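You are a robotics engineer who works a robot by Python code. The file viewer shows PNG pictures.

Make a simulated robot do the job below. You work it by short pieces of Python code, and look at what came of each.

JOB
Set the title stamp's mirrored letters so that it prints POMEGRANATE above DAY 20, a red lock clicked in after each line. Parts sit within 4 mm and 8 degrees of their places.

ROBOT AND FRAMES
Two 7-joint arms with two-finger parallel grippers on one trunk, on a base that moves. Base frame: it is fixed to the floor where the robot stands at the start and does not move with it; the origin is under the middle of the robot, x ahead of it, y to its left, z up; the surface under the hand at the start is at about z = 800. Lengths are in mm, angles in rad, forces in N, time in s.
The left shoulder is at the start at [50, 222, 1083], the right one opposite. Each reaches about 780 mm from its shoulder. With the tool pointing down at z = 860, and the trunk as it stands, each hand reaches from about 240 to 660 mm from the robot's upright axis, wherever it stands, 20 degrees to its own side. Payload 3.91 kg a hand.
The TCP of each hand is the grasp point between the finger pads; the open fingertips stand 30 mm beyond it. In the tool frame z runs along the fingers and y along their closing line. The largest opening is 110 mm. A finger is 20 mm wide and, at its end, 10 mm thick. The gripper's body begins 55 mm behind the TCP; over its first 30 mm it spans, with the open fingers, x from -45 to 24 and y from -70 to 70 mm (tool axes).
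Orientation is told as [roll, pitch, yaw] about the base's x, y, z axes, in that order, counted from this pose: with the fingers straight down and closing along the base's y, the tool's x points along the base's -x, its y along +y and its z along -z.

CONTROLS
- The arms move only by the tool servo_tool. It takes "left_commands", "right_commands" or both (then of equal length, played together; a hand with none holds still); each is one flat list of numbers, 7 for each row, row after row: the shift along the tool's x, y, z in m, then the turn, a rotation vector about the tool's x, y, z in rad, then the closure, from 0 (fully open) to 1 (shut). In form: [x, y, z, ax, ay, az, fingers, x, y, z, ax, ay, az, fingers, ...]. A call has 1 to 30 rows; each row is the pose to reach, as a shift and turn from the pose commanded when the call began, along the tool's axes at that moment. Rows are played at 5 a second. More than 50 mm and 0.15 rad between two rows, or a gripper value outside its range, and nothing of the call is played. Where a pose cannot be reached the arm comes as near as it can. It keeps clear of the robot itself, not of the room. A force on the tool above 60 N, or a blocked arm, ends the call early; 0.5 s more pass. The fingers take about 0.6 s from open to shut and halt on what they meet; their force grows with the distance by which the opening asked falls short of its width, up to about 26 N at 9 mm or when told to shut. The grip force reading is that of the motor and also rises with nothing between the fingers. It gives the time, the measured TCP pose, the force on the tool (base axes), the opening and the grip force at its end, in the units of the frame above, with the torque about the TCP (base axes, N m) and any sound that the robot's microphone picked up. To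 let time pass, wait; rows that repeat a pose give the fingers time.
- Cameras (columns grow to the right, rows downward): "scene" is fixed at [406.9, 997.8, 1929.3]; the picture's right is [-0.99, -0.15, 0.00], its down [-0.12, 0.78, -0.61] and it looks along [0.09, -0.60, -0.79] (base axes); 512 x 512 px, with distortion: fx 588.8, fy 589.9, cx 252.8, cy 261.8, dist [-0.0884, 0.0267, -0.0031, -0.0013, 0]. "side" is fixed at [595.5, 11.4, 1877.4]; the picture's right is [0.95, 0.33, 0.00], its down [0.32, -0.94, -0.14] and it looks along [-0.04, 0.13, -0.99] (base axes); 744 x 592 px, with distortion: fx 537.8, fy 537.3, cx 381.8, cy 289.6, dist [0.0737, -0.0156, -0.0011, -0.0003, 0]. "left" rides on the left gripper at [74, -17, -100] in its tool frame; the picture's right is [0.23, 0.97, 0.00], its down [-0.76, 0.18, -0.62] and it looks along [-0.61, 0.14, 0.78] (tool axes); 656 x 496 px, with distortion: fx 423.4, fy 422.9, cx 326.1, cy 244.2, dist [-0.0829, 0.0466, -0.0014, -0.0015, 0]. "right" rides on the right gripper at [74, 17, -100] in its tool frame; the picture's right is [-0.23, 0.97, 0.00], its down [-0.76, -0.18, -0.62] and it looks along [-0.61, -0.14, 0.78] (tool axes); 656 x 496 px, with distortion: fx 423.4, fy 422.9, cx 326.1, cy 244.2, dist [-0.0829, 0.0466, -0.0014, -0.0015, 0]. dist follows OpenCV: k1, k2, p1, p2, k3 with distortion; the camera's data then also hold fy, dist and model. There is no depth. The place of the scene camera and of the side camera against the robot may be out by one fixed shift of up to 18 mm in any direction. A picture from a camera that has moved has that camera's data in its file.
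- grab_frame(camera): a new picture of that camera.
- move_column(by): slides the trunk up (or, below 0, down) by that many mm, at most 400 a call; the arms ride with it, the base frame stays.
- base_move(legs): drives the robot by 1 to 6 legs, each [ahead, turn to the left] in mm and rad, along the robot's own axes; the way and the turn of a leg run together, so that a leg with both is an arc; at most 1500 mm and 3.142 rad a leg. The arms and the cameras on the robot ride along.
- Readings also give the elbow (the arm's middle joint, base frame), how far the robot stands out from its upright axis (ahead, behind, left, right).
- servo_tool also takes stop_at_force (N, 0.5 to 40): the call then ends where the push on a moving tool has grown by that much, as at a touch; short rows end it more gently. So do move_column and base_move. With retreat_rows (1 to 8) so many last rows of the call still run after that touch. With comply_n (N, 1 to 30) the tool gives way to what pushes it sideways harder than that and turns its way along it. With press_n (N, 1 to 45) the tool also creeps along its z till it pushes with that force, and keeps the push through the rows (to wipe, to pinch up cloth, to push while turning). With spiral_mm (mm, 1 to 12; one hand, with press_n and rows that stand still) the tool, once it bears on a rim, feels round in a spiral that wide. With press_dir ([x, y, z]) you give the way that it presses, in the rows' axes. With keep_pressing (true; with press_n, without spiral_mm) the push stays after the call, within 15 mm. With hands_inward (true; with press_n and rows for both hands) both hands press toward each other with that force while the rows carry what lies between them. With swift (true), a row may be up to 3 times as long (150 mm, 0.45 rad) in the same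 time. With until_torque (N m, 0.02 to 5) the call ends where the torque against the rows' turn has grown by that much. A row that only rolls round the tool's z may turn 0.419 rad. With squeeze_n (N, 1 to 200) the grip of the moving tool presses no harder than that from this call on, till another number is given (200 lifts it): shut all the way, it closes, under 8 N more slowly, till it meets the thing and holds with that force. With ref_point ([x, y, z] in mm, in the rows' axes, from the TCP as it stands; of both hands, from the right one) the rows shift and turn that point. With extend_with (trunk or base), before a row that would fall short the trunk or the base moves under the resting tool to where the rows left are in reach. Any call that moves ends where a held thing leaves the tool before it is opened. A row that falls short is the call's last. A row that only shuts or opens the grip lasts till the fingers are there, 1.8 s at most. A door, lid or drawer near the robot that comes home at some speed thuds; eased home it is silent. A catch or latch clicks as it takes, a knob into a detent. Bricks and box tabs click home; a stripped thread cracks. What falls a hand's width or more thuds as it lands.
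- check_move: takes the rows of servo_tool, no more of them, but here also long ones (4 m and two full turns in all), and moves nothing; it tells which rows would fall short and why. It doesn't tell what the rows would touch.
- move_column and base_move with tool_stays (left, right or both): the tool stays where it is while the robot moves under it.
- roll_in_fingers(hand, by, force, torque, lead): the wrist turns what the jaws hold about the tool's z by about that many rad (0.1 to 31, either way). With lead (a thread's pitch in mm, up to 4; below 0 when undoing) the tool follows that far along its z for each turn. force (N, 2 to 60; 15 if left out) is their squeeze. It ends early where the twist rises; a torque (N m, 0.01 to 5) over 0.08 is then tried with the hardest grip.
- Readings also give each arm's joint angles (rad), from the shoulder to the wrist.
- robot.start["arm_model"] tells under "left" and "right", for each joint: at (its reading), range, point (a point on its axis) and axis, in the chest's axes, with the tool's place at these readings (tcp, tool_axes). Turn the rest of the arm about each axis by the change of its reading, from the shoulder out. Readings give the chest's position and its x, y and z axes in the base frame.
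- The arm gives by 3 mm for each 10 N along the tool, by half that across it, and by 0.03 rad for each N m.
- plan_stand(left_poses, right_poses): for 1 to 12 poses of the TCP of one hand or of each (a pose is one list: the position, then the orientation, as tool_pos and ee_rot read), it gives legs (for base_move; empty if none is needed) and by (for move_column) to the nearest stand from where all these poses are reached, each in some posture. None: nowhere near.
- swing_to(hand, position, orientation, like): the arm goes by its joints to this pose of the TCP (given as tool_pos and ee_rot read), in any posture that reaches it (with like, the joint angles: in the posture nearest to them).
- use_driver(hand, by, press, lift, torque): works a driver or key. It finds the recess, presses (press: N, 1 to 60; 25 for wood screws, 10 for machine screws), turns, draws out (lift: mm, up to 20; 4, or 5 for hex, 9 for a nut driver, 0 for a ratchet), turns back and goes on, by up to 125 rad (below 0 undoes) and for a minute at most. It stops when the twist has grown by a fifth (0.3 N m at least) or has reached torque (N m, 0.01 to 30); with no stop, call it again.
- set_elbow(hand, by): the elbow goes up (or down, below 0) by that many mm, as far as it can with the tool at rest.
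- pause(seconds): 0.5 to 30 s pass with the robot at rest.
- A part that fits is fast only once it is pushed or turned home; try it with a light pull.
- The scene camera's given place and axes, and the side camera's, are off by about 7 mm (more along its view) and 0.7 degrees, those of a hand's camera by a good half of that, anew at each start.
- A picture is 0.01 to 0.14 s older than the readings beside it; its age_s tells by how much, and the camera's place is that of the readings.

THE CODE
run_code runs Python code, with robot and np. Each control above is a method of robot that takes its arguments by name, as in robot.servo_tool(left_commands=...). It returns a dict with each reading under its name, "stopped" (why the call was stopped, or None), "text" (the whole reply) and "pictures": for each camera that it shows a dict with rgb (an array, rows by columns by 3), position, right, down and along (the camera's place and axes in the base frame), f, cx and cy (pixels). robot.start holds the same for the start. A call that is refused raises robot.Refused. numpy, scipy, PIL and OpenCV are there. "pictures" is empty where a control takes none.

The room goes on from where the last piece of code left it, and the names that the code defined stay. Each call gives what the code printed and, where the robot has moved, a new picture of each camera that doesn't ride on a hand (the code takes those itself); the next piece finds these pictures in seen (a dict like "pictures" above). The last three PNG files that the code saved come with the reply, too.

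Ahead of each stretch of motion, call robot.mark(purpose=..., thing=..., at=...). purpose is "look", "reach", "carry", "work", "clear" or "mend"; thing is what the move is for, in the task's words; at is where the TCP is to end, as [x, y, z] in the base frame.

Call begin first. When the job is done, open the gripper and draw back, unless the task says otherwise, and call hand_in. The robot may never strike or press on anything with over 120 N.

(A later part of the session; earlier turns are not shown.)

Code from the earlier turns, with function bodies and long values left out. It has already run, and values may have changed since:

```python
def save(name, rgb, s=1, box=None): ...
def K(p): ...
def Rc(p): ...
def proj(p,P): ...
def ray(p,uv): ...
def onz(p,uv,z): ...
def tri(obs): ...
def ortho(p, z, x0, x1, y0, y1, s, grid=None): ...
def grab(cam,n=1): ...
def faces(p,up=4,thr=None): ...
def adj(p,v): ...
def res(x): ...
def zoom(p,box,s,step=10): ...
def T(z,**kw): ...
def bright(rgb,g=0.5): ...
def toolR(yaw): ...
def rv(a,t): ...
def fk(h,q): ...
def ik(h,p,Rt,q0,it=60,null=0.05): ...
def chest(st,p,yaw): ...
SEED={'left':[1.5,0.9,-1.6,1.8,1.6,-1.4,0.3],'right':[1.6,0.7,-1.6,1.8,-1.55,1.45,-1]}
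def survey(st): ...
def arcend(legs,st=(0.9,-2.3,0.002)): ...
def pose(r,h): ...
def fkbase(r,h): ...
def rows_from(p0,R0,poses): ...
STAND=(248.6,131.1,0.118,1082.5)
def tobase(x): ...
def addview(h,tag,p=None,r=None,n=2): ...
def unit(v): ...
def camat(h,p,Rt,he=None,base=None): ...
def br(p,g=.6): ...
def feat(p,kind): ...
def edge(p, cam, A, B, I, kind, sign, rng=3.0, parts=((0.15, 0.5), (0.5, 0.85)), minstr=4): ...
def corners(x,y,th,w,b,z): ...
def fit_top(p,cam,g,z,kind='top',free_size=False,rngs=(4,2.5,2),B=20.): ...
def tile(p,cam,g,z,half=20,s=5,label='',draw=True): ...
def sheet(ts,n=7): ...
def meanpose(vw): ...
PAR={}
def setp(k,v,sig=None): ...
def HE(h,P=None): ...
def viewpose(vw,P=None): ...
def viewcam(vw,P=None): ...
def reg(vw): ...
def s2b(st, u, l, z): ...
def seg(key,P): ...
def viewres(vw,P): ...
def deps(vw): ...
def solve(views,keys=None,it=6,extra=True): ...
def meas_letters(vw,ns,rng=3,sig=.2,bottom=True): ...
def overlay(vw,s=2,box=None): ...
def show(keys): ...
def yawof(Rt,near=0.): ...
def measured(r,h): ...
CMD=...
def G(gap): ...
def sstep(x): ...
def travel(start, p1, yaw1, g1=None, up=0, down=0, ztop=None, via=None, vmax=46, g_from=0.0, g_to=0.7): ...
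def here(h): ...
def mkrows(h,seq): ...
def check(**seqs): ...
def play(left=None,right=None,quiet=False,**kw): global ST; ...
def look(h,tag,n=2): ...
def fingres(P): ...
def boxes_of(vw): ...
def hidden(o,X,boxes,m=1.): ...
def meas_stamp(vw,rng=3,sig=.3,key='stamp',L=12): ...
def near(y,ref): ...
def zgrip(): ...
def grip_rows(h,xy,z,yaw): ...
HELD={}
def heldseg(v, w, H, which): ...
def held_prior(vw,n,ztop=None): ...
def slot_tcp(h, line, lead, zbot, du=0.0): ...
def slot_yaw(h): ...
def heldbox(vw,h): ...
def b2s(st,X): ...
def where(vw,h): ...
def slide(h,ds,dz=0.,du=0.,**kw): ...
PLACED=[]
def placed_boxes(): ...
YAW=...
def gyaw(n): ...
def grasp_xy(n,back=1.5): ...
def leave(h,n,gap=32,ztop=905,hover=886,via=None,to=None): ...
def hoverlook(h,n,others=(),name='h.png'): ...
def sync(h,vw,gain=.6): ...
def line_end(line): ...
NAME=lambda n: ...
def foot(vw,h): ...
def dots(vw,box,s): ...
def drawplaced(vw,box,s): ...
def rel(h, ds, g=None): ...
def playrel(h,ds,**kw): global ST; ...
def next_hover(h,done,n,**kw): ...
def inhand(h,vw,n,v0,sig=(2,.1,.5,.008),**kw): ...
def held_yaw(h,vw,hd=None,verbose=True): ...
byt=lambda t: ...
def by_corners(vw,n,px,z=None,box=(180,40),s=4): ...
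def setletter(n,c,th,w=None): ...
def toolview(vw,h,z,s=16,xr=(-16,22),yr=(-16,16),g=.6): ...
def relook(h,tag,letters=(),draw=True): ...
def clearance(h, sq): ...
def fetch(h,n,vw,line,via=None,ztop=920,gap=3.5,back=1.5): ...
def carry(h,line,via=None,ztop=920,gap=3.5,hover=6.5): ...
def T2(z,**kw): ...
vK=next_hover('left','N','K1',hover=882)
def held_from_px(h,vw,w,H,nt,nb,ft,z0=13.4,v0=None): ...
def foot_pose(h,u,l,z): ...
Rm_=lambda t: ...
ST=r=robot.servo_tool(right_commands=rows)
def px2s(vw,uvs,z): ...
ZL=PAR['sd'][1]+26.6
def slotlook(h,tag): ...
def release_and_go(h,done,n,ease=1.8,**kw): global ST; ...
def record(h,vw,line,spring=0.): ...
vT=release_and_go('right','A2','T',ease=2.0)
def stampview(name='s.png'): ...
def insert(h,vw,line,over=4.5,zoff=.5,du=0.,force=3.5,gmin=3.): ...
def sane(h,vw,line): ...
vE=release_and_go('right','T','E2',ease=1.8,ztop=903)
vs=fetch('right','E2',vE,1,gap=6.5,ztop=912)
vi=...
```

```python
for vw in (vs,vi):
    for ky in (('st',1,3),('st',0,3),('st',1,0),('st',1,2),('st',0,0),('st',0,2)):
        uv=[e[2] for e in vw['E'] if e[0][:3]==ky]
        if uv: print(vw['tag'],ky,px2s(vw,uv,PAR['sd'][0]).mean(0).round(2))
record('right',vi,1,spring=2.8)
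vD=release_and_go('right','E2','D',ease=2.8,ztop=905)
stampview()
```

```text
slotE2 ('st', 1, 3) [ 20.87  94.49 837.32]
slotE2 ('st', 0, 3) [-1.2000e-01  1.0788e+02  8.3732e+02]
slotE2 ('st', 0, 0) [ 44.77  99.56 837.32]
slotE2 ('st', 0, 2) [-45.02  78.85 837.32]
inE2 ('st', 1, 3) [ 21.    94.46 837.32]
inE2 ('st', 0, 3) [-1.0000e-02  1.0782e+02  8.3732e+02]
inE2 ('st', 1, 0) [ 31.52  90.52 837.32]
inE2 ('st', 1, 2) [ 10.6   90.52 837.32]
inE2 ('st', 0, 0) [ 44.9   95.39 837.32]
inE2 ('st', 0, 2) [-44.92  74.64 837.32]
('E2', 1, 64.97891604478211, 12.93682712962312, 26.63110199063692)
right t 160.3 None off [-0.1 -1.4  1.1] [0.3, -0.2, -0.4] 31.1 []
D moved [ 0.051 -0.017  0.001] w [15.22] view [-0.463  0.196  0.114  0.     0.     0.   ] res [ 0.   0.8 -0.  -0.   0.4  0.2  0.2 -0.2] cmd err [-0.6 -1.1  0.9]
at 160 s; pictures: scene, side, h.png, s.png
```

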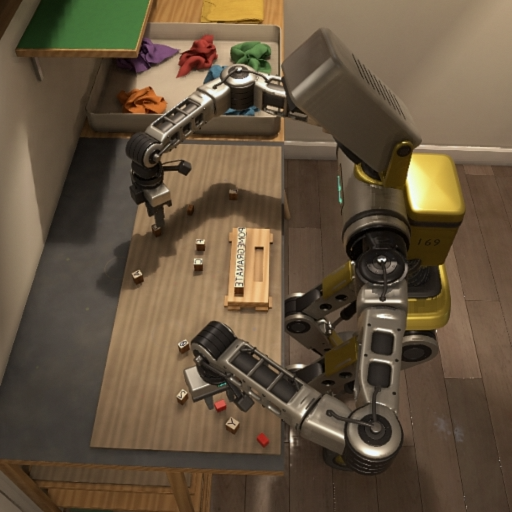

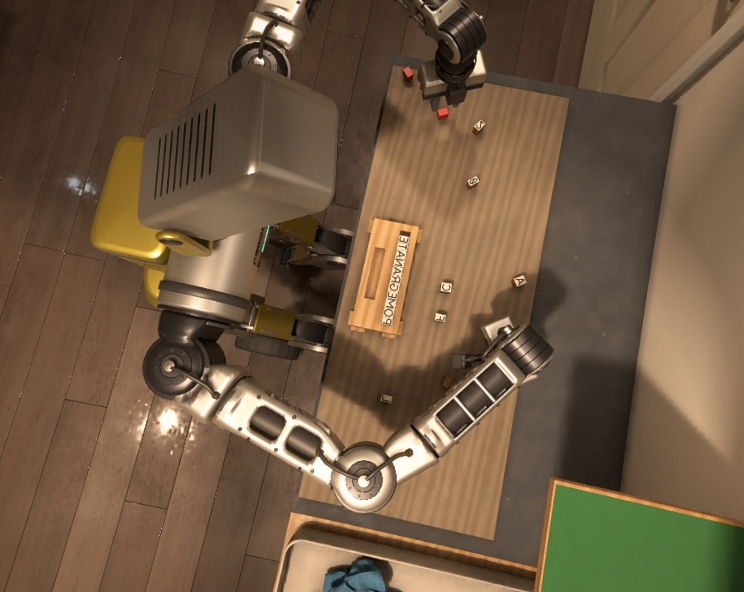

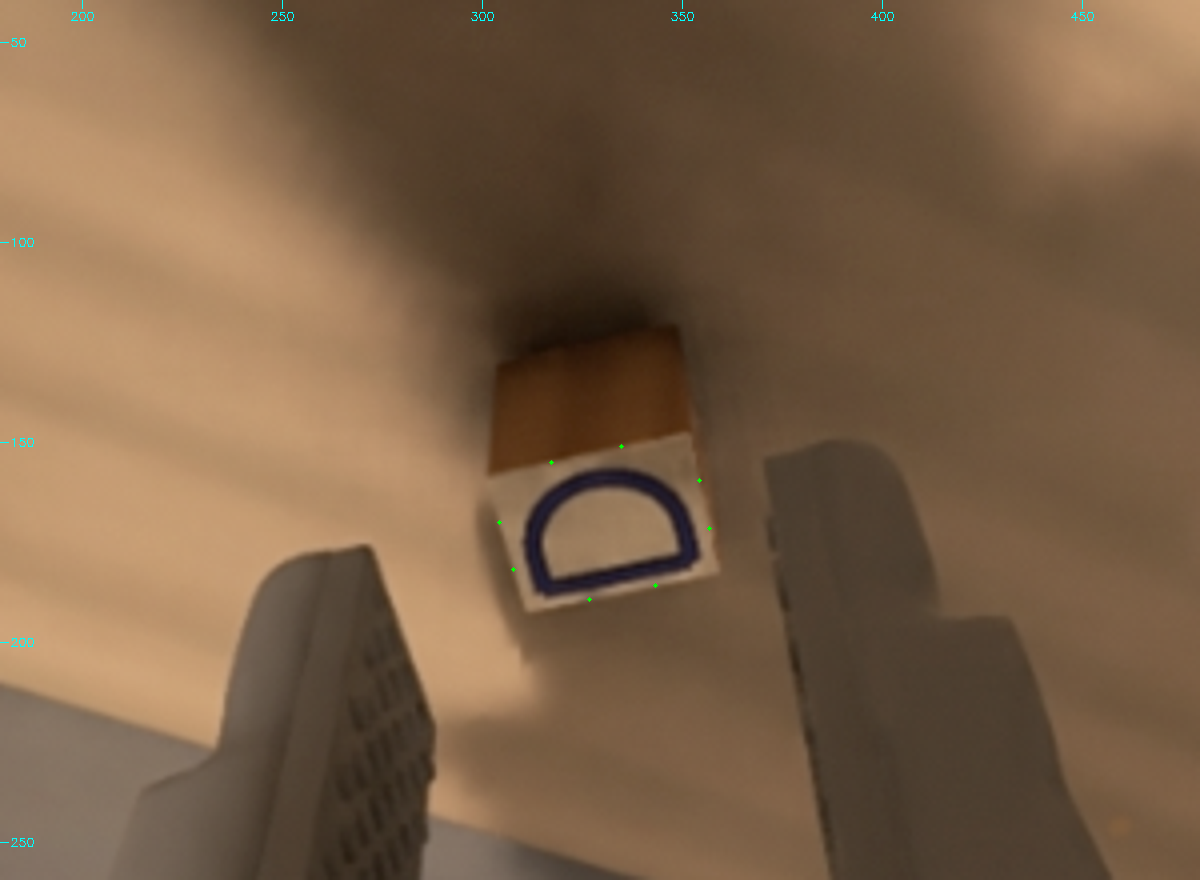

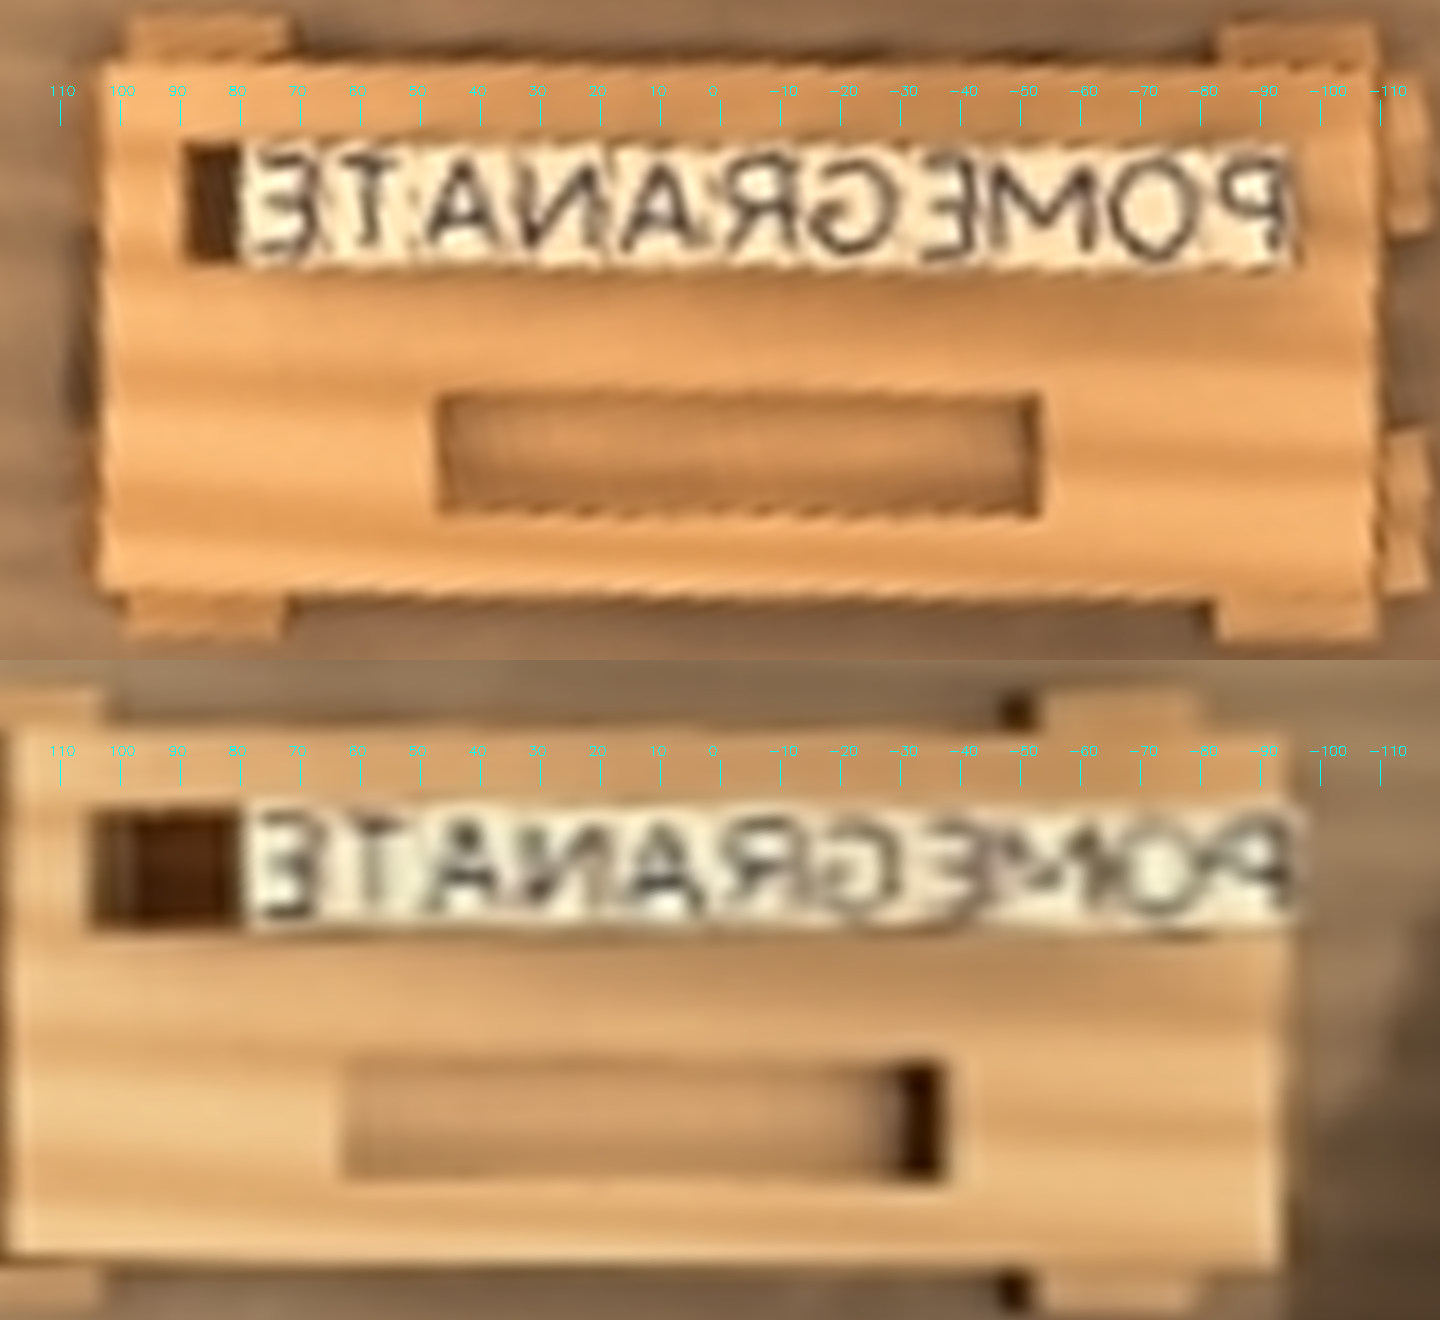

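```python
PLACED[-1]=('E2',1,65.8,13.0,26.6)
ZK=834.9; HK=ZK-PAR['z'][1]
c,th,w=by_corners(vK,'K1',[(459,574),(817,631),(766,848),(423,794)],z=ZK,box=(240,70),s=7); setletter('K1',c,th,14.2)
KW=dict(kinds={'nt':('lum',-1),'ft':('red',-1),'nb':('red',-1)})
def fetch_low(h,n,vw,ztop,kw,which=('nt','ft'),depth=8.5,back=1.5):
    sync(h,vw); xy=grasp_xy(n,back); z=ztop-depth+PAR['fing'][2]; yw=gyaw(n)
    robot.mark(purpose='reach',thing=NAME(n),at=[*map(float,xy),float(z)])
    r=play(**{h:grip_rows(h,xy,z,yw)})
    if not 17.5<r[h+'_finger_gap']<21: raise RuntimeError('grip')
    vg=look(h,'grip'+n,2); w=PAR['w'+n[0]][0]; H=ztop-PAR['z'][1]
    v=inhand(h,vg,n,held_prior(vg,n,ztop),H=H,which=which,sig=(2,.1,.3,.003),**kw); HELD[h]=dict(n=n,v=v,w=w,H=H,kw=kw)
    print('finger set back by',round(-(v[0]-w/2)-9.7,2),'grip depth',round(PAR['fing'][2]-v[2],1)); save('g.png',dots(vg,(270,135,400,265),7)); return vg
vg=fetch_low('left','K1',vK,ZK,KW)
vs=carry('left',1,gap=5,hover=5.5)
```

```text
K1 [538.64 527.73 834.9 ] th 34.9 B 20.22 w 14.24 angle of w -55.1
left t 161.6 at [536.9 531.9 851.2] off [ 0.6  0.8 -0.3] [-0.001  0.006 -0.   ] F [0.0, -0.1, -0.4] gap 19.0 25.8 q [ 1.35  1.5  -1.47  2.13  1.5  -1.48 -0.44]
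["left joints allow a turn about the tool's z of: [2.443, -3.316]"]
in hand K1 [-4.587 -0.15  16.518  0.   ] prior [-4.15 -0.15 16.52  0.  ] [('nt', 0.0), ('nt', 0.0), ('ft', 0.2), ('ft', 0.1)]
finger set back by 1.99 grip depth 8.6
clearance 99 down 18
left t 164.1 at [546.6 271.9 880.7] off [-0.2  0.   0.4] [ 0.005  0.001 -0.003] F [-0.4, 0.5, 0.4] gap 19.0 26.1 q [ 1.44  0.67 -1.47  2.25  1.51 -1.66  0.02]
["left joints allow a turn about the tool's z of: [2.967, -2.967]"]
view corr [ 0.213  0.008 -0.081  0.001 -0.     0.001] stamp [5.38552e+02 1.74394e+02 1.34000e-01] n 20 ends 11 med 0.36
in hand K1 [-5.262 -0.15  16.518  0.   ] prior [-4.59 -0.15 16.52  0.  ] [('nt', -1.1), ('nt', 1.2)]
MOVED IN HAND
leading foot edge in stamp coords [ 20.85  83.97 843.4 ] tool turn error [ 0.0045  0.0005 -0.0015]
at 164 s; pictures: scene, side, g.png, a.png
```

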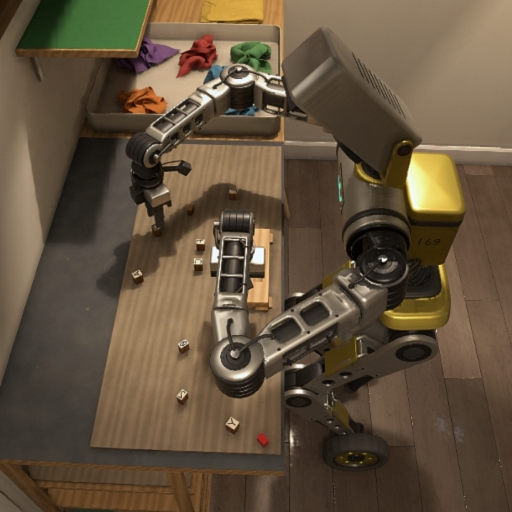

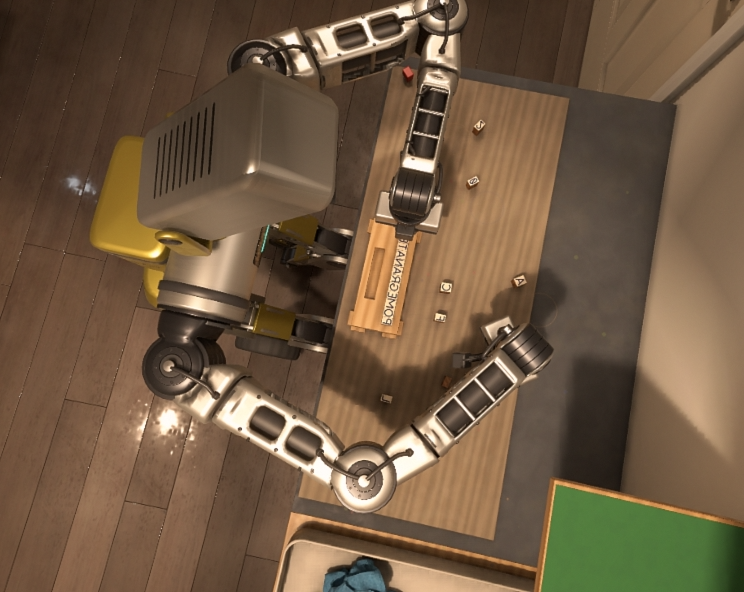

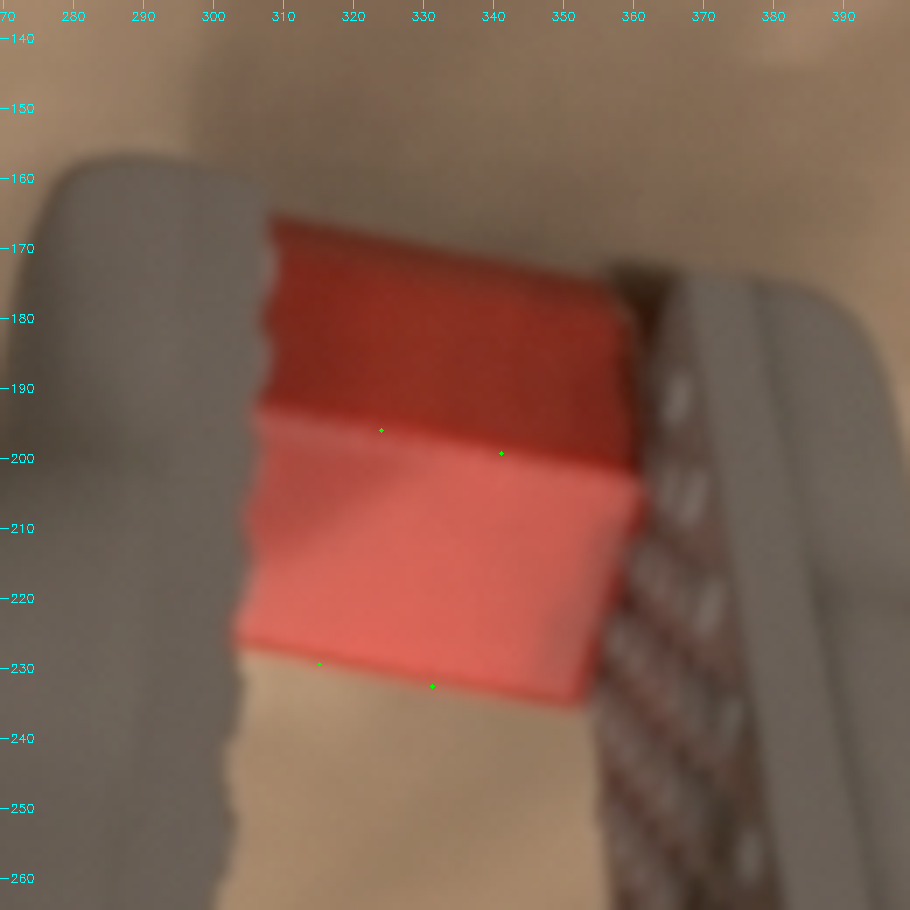

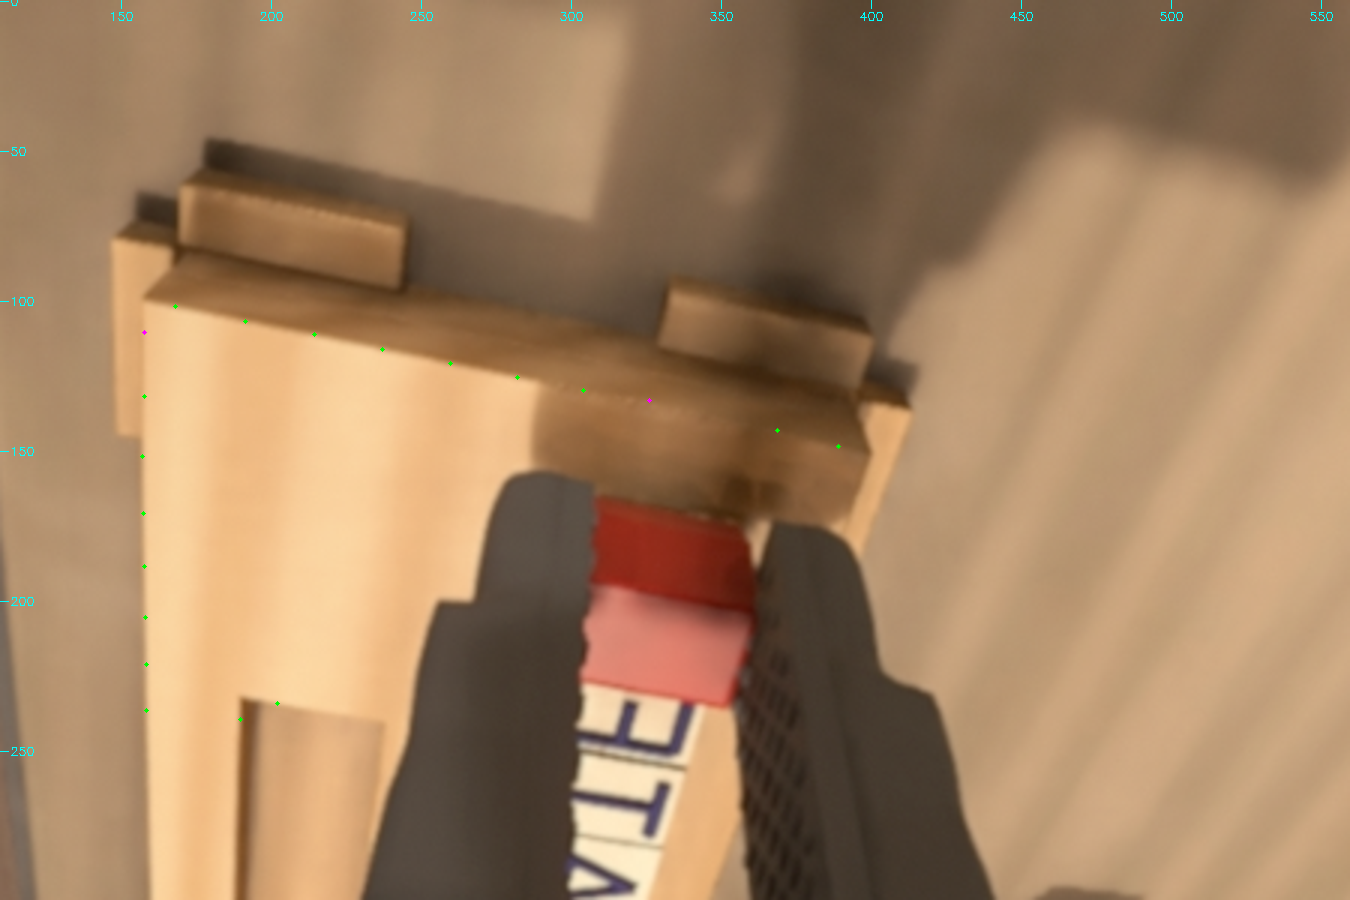

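```python
print(px2s(vs,[(157.3,99),(399,151),(189.5,231.7),(237.5,240)],PAR['sd'][0]).round(2))
print(px2s(vs,[(304,249.5),(338,256),(302,277.3),(331,282),(344.3,235.5)],ZL).round(2))
inhand('left',vs,'K1',HELD['left']['v'],H=HK,which=('ft',),sig=(2,.1,.01,.001),**KW)
save('b.png',zoom(br(vs['p'],.8),(280,130,420,300),7))
```

```text
[[-44.59 108.02 837.32]
 [ 44.79 107.55 837.32]
 [-31.59  51.17 837.32]
 [-10.66  51.26 837.32]]
[[ 16.98  65.99 854.12]
 [ 30.88  65.72 854.12]
 [ 19.    51.13 854.12]
 [ 31.41  51.19 854.12]
 [ 30.79  76.25 854.12]]
in hand K1 [-4.483 -0.15  16.518  0.   ] prior [-4.59 -0.15 16.52  0.  ] [('ft', 0.1), ('ft', -0.0)]
at 164 s; pictures: b.png
```

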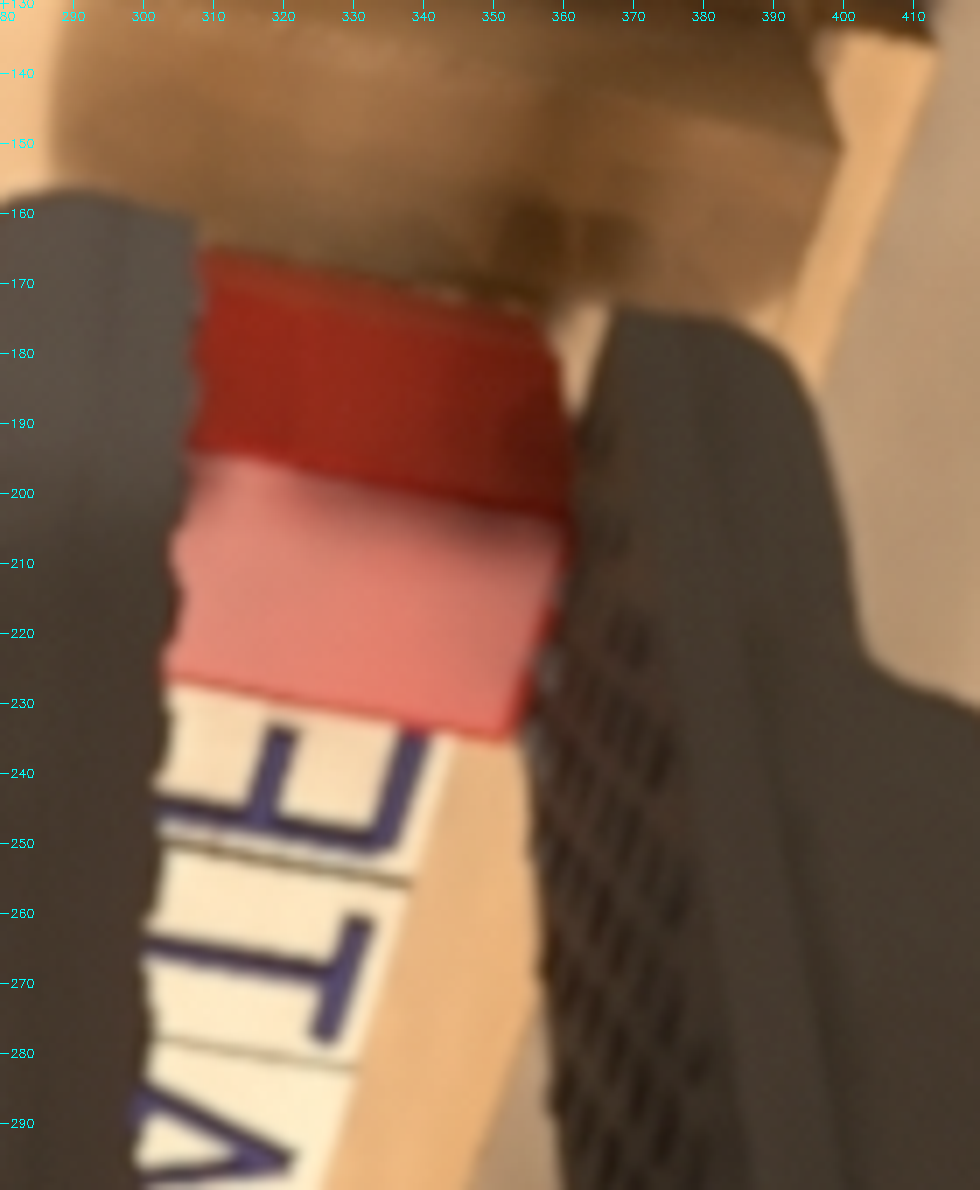

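```python
f=foot(vs,'left'); zt,zf=PAR['sd'][:2]
tg=[(21,81.5,zt+5),(21,79.8,zt+3.5),(21,79.3,zt+2),(21,79.3,zt),(21,79.3,zt-2),(21,79.4,zt-4),(21,79.5,zt-6),(21,79.5,zt-8),(21,79.5,zf),(21,79.5,zf-1),(21,79.5,zf-2)]
robot.mark(purpose='carry',thing='red lock',at=[float(a) for a in slot_tcp('left',1,79.6,zf)])
r=playrel('left',[np.array(t)-f for t in tg],stop_at_force=6)
def locklook(h,tag):
    hd=HELD[h]; vw=relook(h,tag); inhand(h,vw,hd['n'],hd['v'],H=hd['H'],which=('nt','ft'),sig=(2,.1,.01,.001),**hd['kw']); where(vw,h); return vw
vi=locklook('left','inK1'); print(r['text'])
```

```text
left t 166.9 at [547.1 267.8 865.2] F [-0.3, 0.5, 1.7] gap 19.0 26.3
['heard: snap', "stopped in row 11 (left hand): the force on the tool changed by as much as was asked; the commanded pose now lies on the row's line, as far along as the tool got"]
view corr [ 0.153 -0.035  0.051  0.    -0.     0.001] stamp [5.38455e+02 1.74417e+02 1.33000e-01] n 17 ends 10 med 0.47
in hand K1 [-5.26  -0.15  16.518  0.   ] prior [-4.59 -0.15 16.52  0.  ] [('nt', -1.3), ('nt', 1.6), ('ft', 0.2)]
leading foot edge in stamp coords [ 20.8   79.36 827.19] tool turn error [ 0.0041  0.003  -0.0001]
clock: 166.9
left_tool_pos: [548.0, 267.6, 864.8]
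left_ee_rot: [-0.001, 0.005, -1.439]
left_wrist_force: [-0.3, 0.5, 1.7]
left_torque: [-0.03, 0.02, 0.03]
left_finger_gap: 19.0
left_finger_force: 26.3
left_joint angles: [1.41, 0.653, -1.497, 2.239, 1.459, -1.634, 0.023]
left_elbow: [496.0, 552.3, 1038.6]
right_tool_pos: [778.7, 98.8, 886.9]
right_ee_rot: [-0.003, -0.003, 0.744]
right_wrist_force: [0.7, -0.1, -0.9]
right_torque: [0.01, -0.02, -0.03]
right_finger_gap: 31.1
right_finger_force: 0.1
right_joint angles: [1.606, 0.377, -1.634, 1.309, -1.532, 1.529, -2.838]
right_elbow: [617.4, -140.7, 1084.2]
left joints allow a turn about the tool's z of: [2.967, -2.967]
trunk travel left (down, up): [-321.0, 162.0]
robot x, y, heading: [248.9, 129.5, 0.112]
stands out: [575.0, 293.0, 447.0, 377.0]
chest position: [247.3, 131.8, 1079.1]
chest axes: [[0.9931, 0.1172, 0.0], [-0.1172, 0.9931, 0.0], [0.0, 0.0, 1.0]]
heard: snap
stopped in row 11 (left hand): the force on the tool changed by as much as was asked; the commanded pose now lies on the row's line, as far along as the tool got
at 167 s; pictures: scene, side, a.png
```

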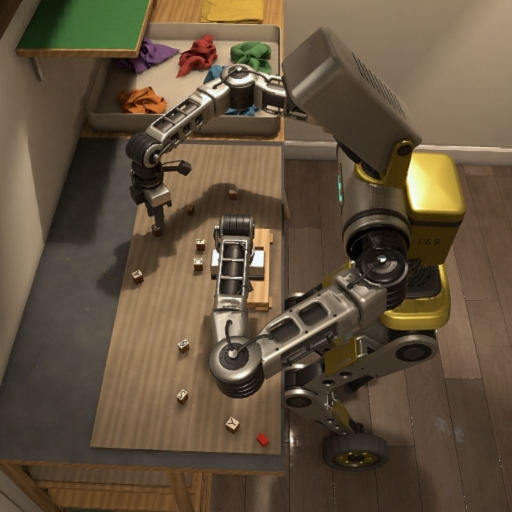

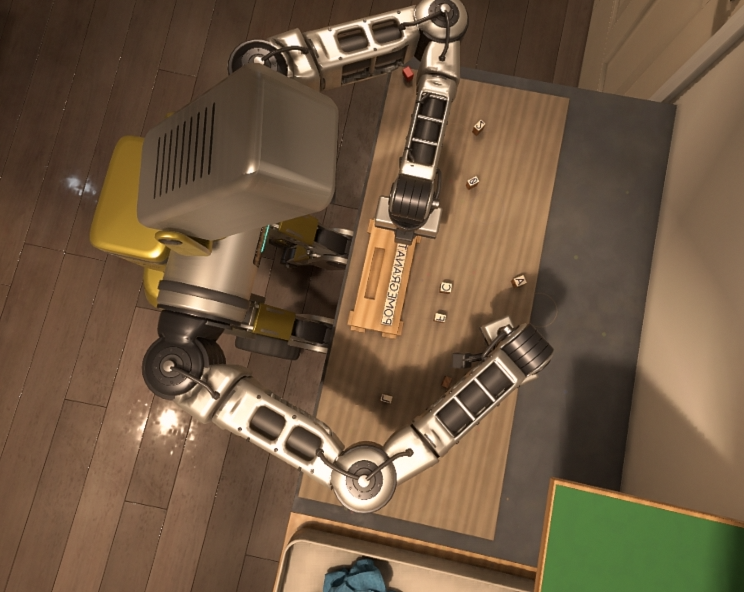

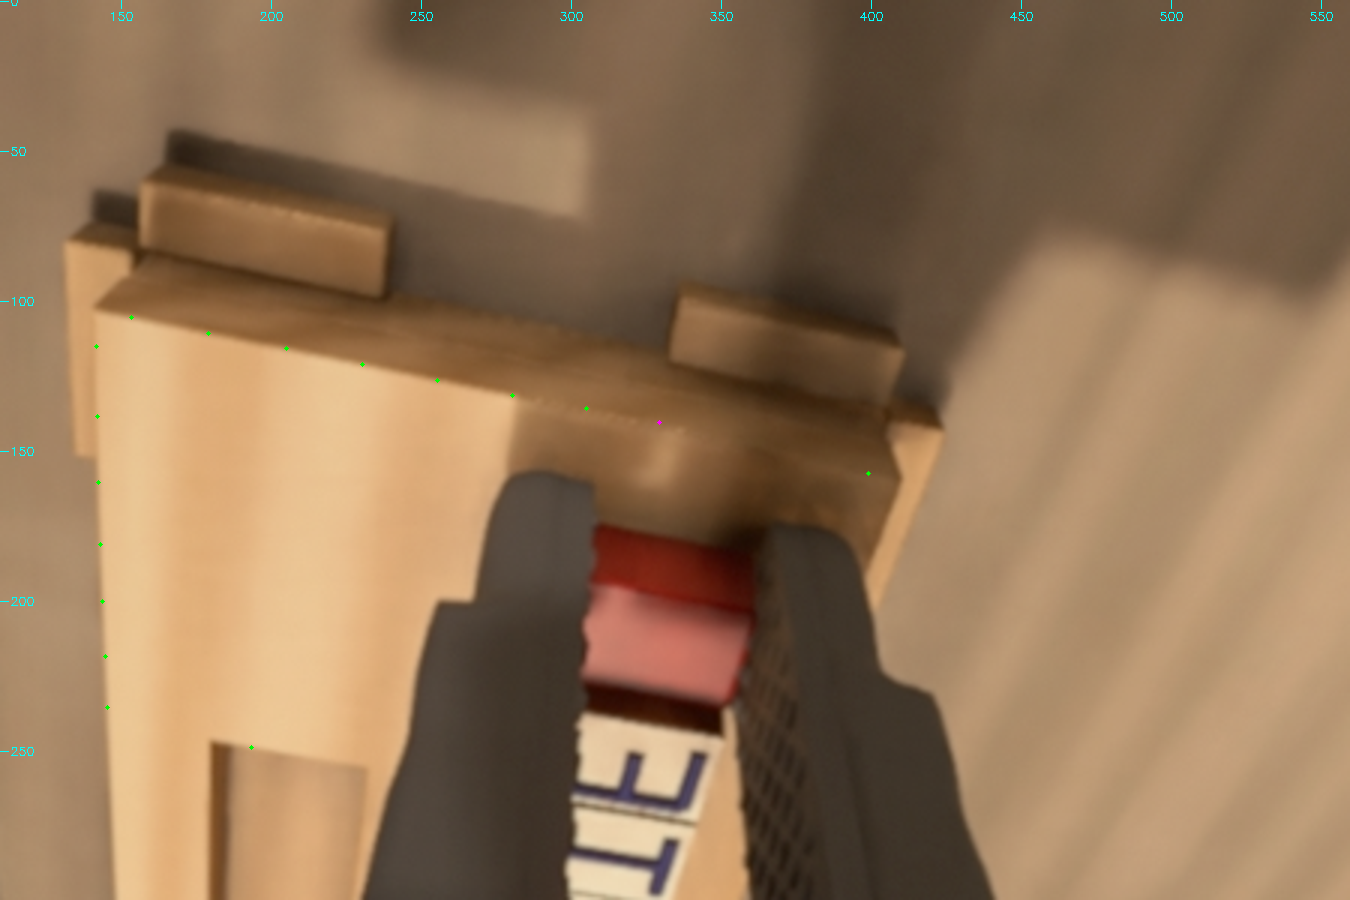

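```python
robot.mark(purpose='work',thing='red lock',at=[float(a) for a in CMD['left']['p']+[0,0,2]])
z0=measured(ST,'left')[0][2]
r=playrel('left',[(0,0,1.2),(0,0,2.4),(0,0,3.2),(0,0,3.2),(0,0,3.2)],stop_at_force=6)
print([l for l in r['text'].split('\n') if 'left' in l and ('force' in l or 'mean' in l)], measured(r,'left')[0][2]-z0)
vp=locklook('left','pullK1')
save('b.png',np.hstack([zoom(br(a['p'],.8),(280,130,420,280),5) for a in (vi,vp)]))
```

```text
left t 168.0 at [546.9 267.3 868.1] F [-0.3, -0.3, -1.7] gap 19.0 25.9
['left_wrist_force: [-0.3, -0.3, -1.7]', 'left_mean force: [0.32, 0.06, -2.76]', 'left_finger_force: 25.9'] 2.9067045592175873
view corr [ 0.496  0.822 -0.747  0.001 -0.001  0.   ] stamp [5.38137e+02 1.73891e+02 1.33000e-01] n 17 ends 10 med 0.47
in hand K1 [-5.263 -0.15  16.518  0.   ] prior [-4.59 -0.15 16.52  0.  ] [('nt', -1.2), ('nt', 1.5), ('ft', 0.2)]
leading foot edge in stamp coords [ 21.57  80.54 829.66] tool turn error [ 0.0097  0.0009 -0.0008]
at 168 s; pictures: scene, side, a.png, b.png
```

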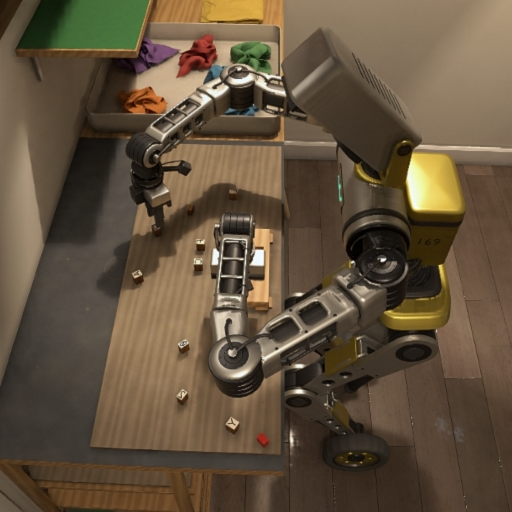

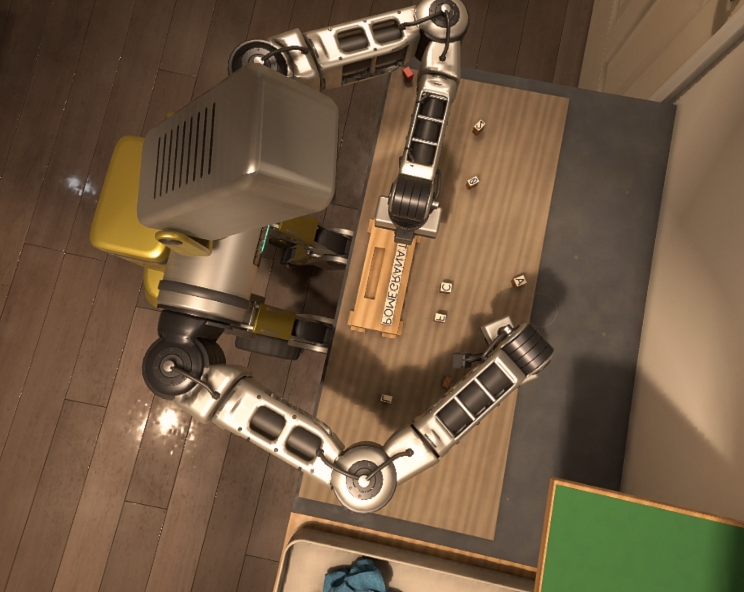

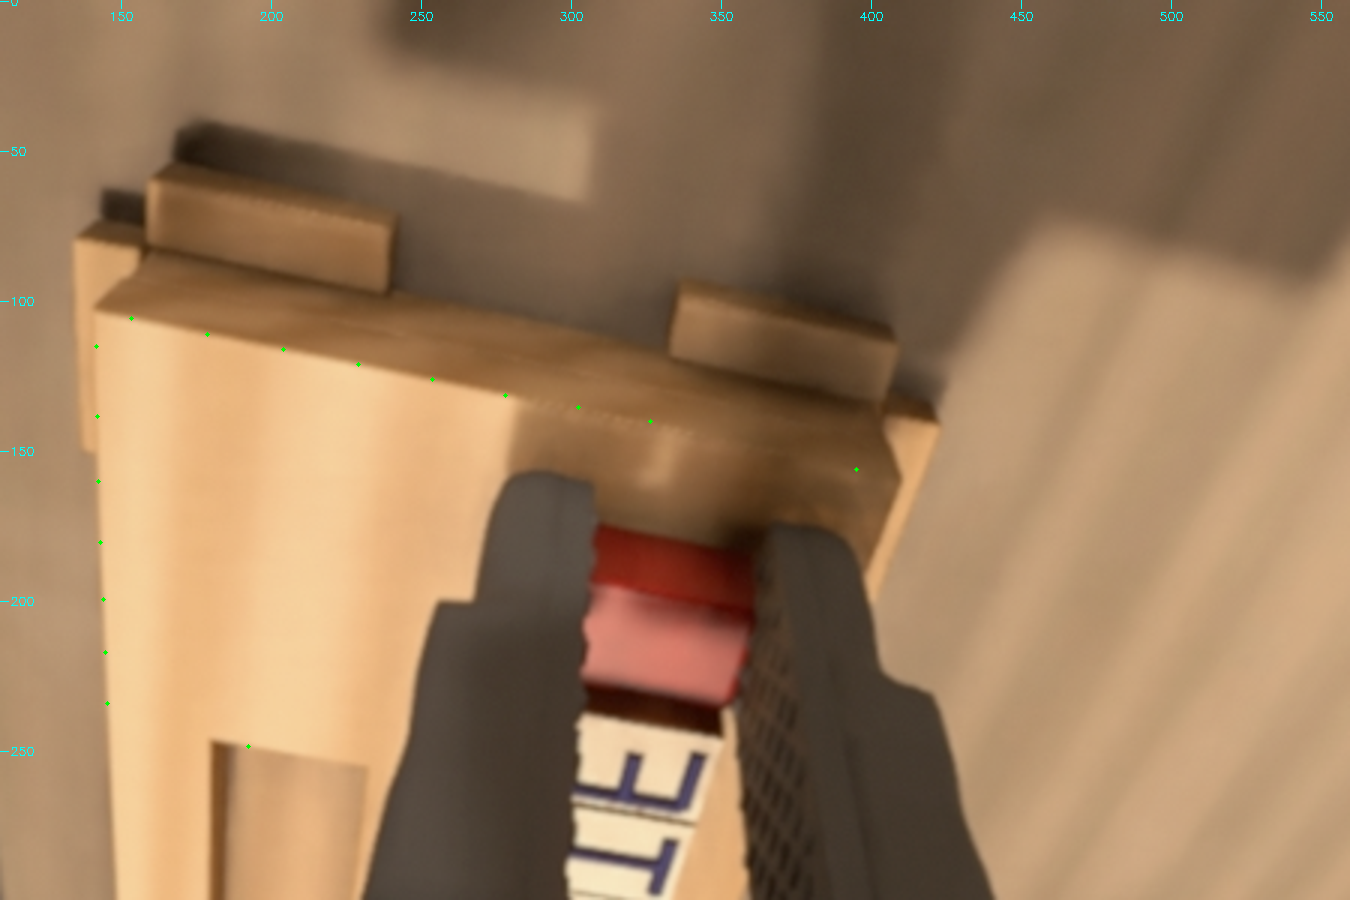

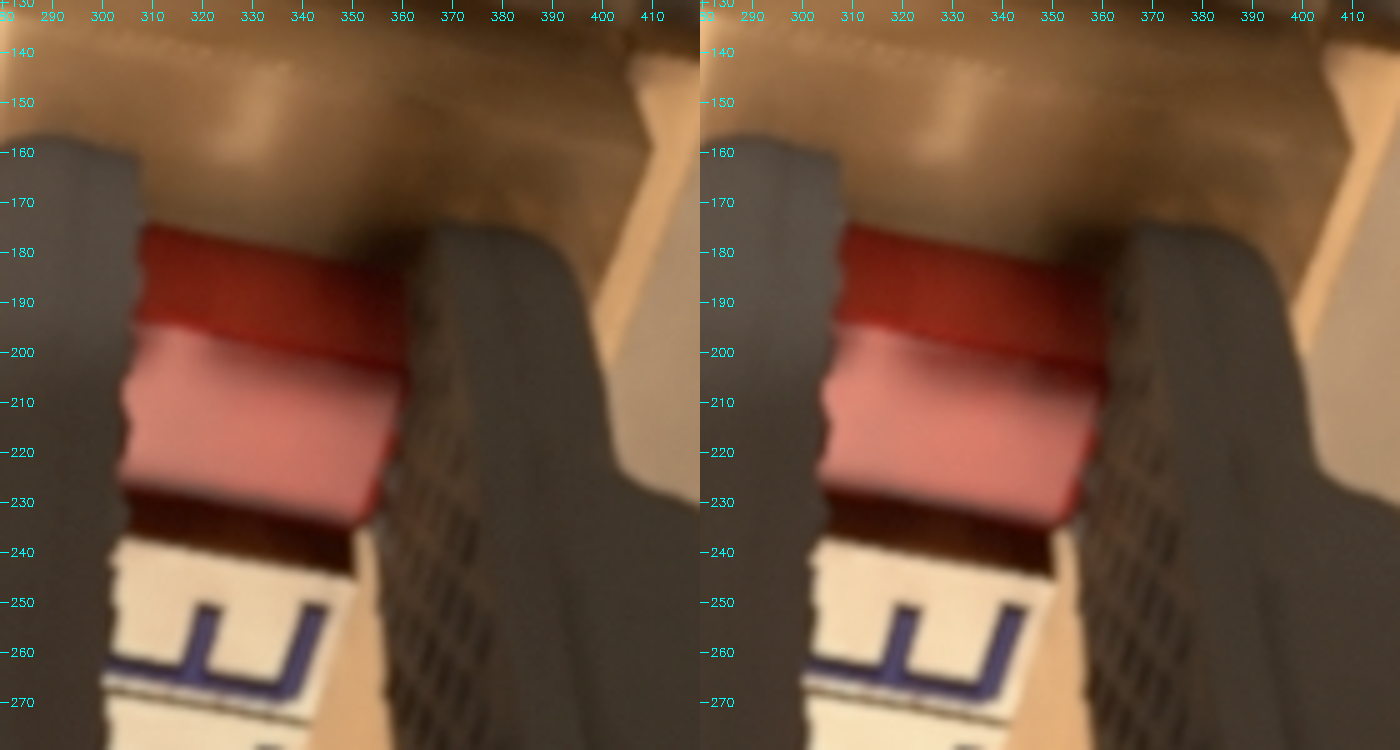

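```python
PAR['stamp'][:]=[538.45,174.4,.133]
YAW['A1']=-49
c=CMD['right']
way=[(np.array([522,130,880.]),toolR(slot_yaw('right')),.7),(np.array([650,190,905.]),toolR(np.radians(-65)),.7),(np.r_[grasp_xy('A1'),900],toolR(gyaw('A1')),.7),(np.r_[grasp_xy('A1'),853],toolR(gyaw('A1')),.7),(np.r_[grasp_xy('A1'),915],toolR(gyaw('A1')),.7),(np.array([520,150,880.]),toolR(slot_yaw('right')),.7)]
print(robot.check_move(right_commands=rows_from(c['p'],c['R'],way))['text'])
pp,Rt=chest(STAND,np.r_[grasp_xy('A1'),854],gyaw('A1')); print(ik('right',pp,Rt,SEED['right'])[:3])
```

```text
right hand would fall short: row 2, 3, 4, 5, 6 (row 2: the arm would meet the other arm; short by 115.0 mm and 0.244 rad; another posture of the arm reaches the last pose; with extend_with the robot looks for a place from which the rows are in reach)
(array([ 1.52078358, -0.21363467, -1.65198322,  0.60625391, -1.54080297,
        1.49044747, -1.34602934]), np.float64(6.620260547488373e-13), np.float64(1.2762725831051347e-15))
at 168 s; pictures: scene, side
```

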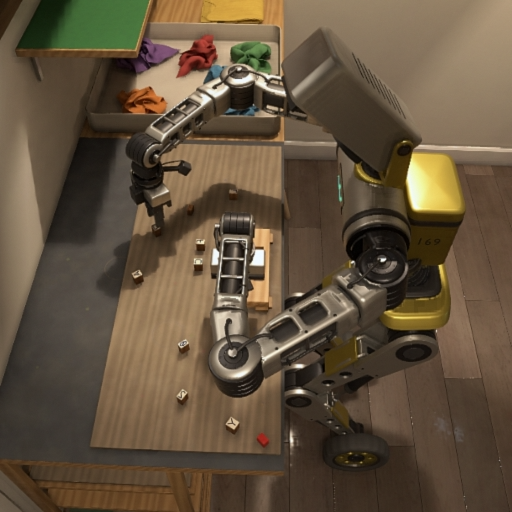

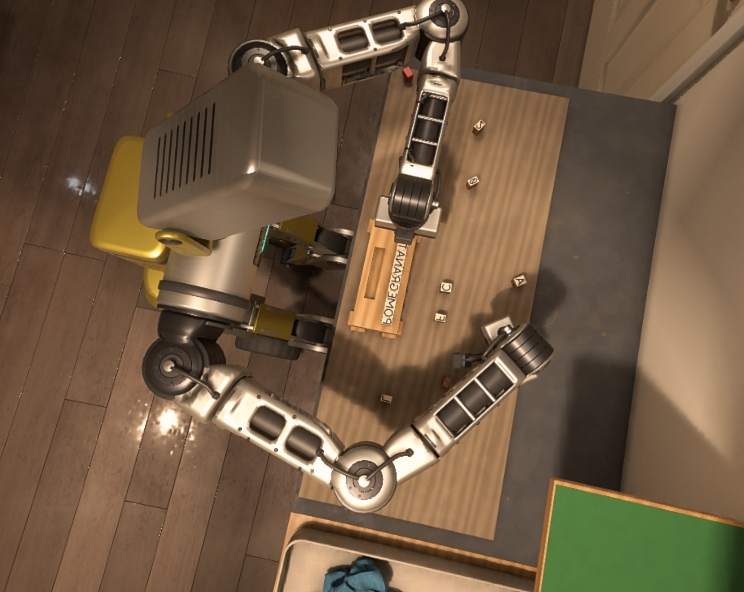

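```python
robot.mark(purpose='work',thing='red lock',at=[float(a) for a in CMD['left']['p']-[0,0,2.7]])
r=playrel('left',[(0,0,-1.5),(0,0,-2.7)])
PLACED.append(('K1',1,79.6,14.2,HK)); HELD['left']=None
PAR['wY'][:]=16.2
vY=release_and_go('left','K1','Y',ease=0,up=26)
stampview()
```

```text
left t 168.8 at [547.2 267.3 865.6] F [0.1, 0.9, -1.5] gap 19.0 25.7
left t 171.8 None off [-0.7  1.3  0.6] [-0.2, -0.1, -0.6] 32.0 []
Y moved [-0.251  0.46   0.003] w [17.88] view [ 0.191 -0.343  0.138  0.    -0.     0.   ] res [-0.2  0.2 -0.1  0.1  0.3 -0.5 -0.2 -0.1  0.3  0.3] cmd err [-0.2  1.   1. ]
at 172 s; pictures: scene, side, h.png, s.png
```

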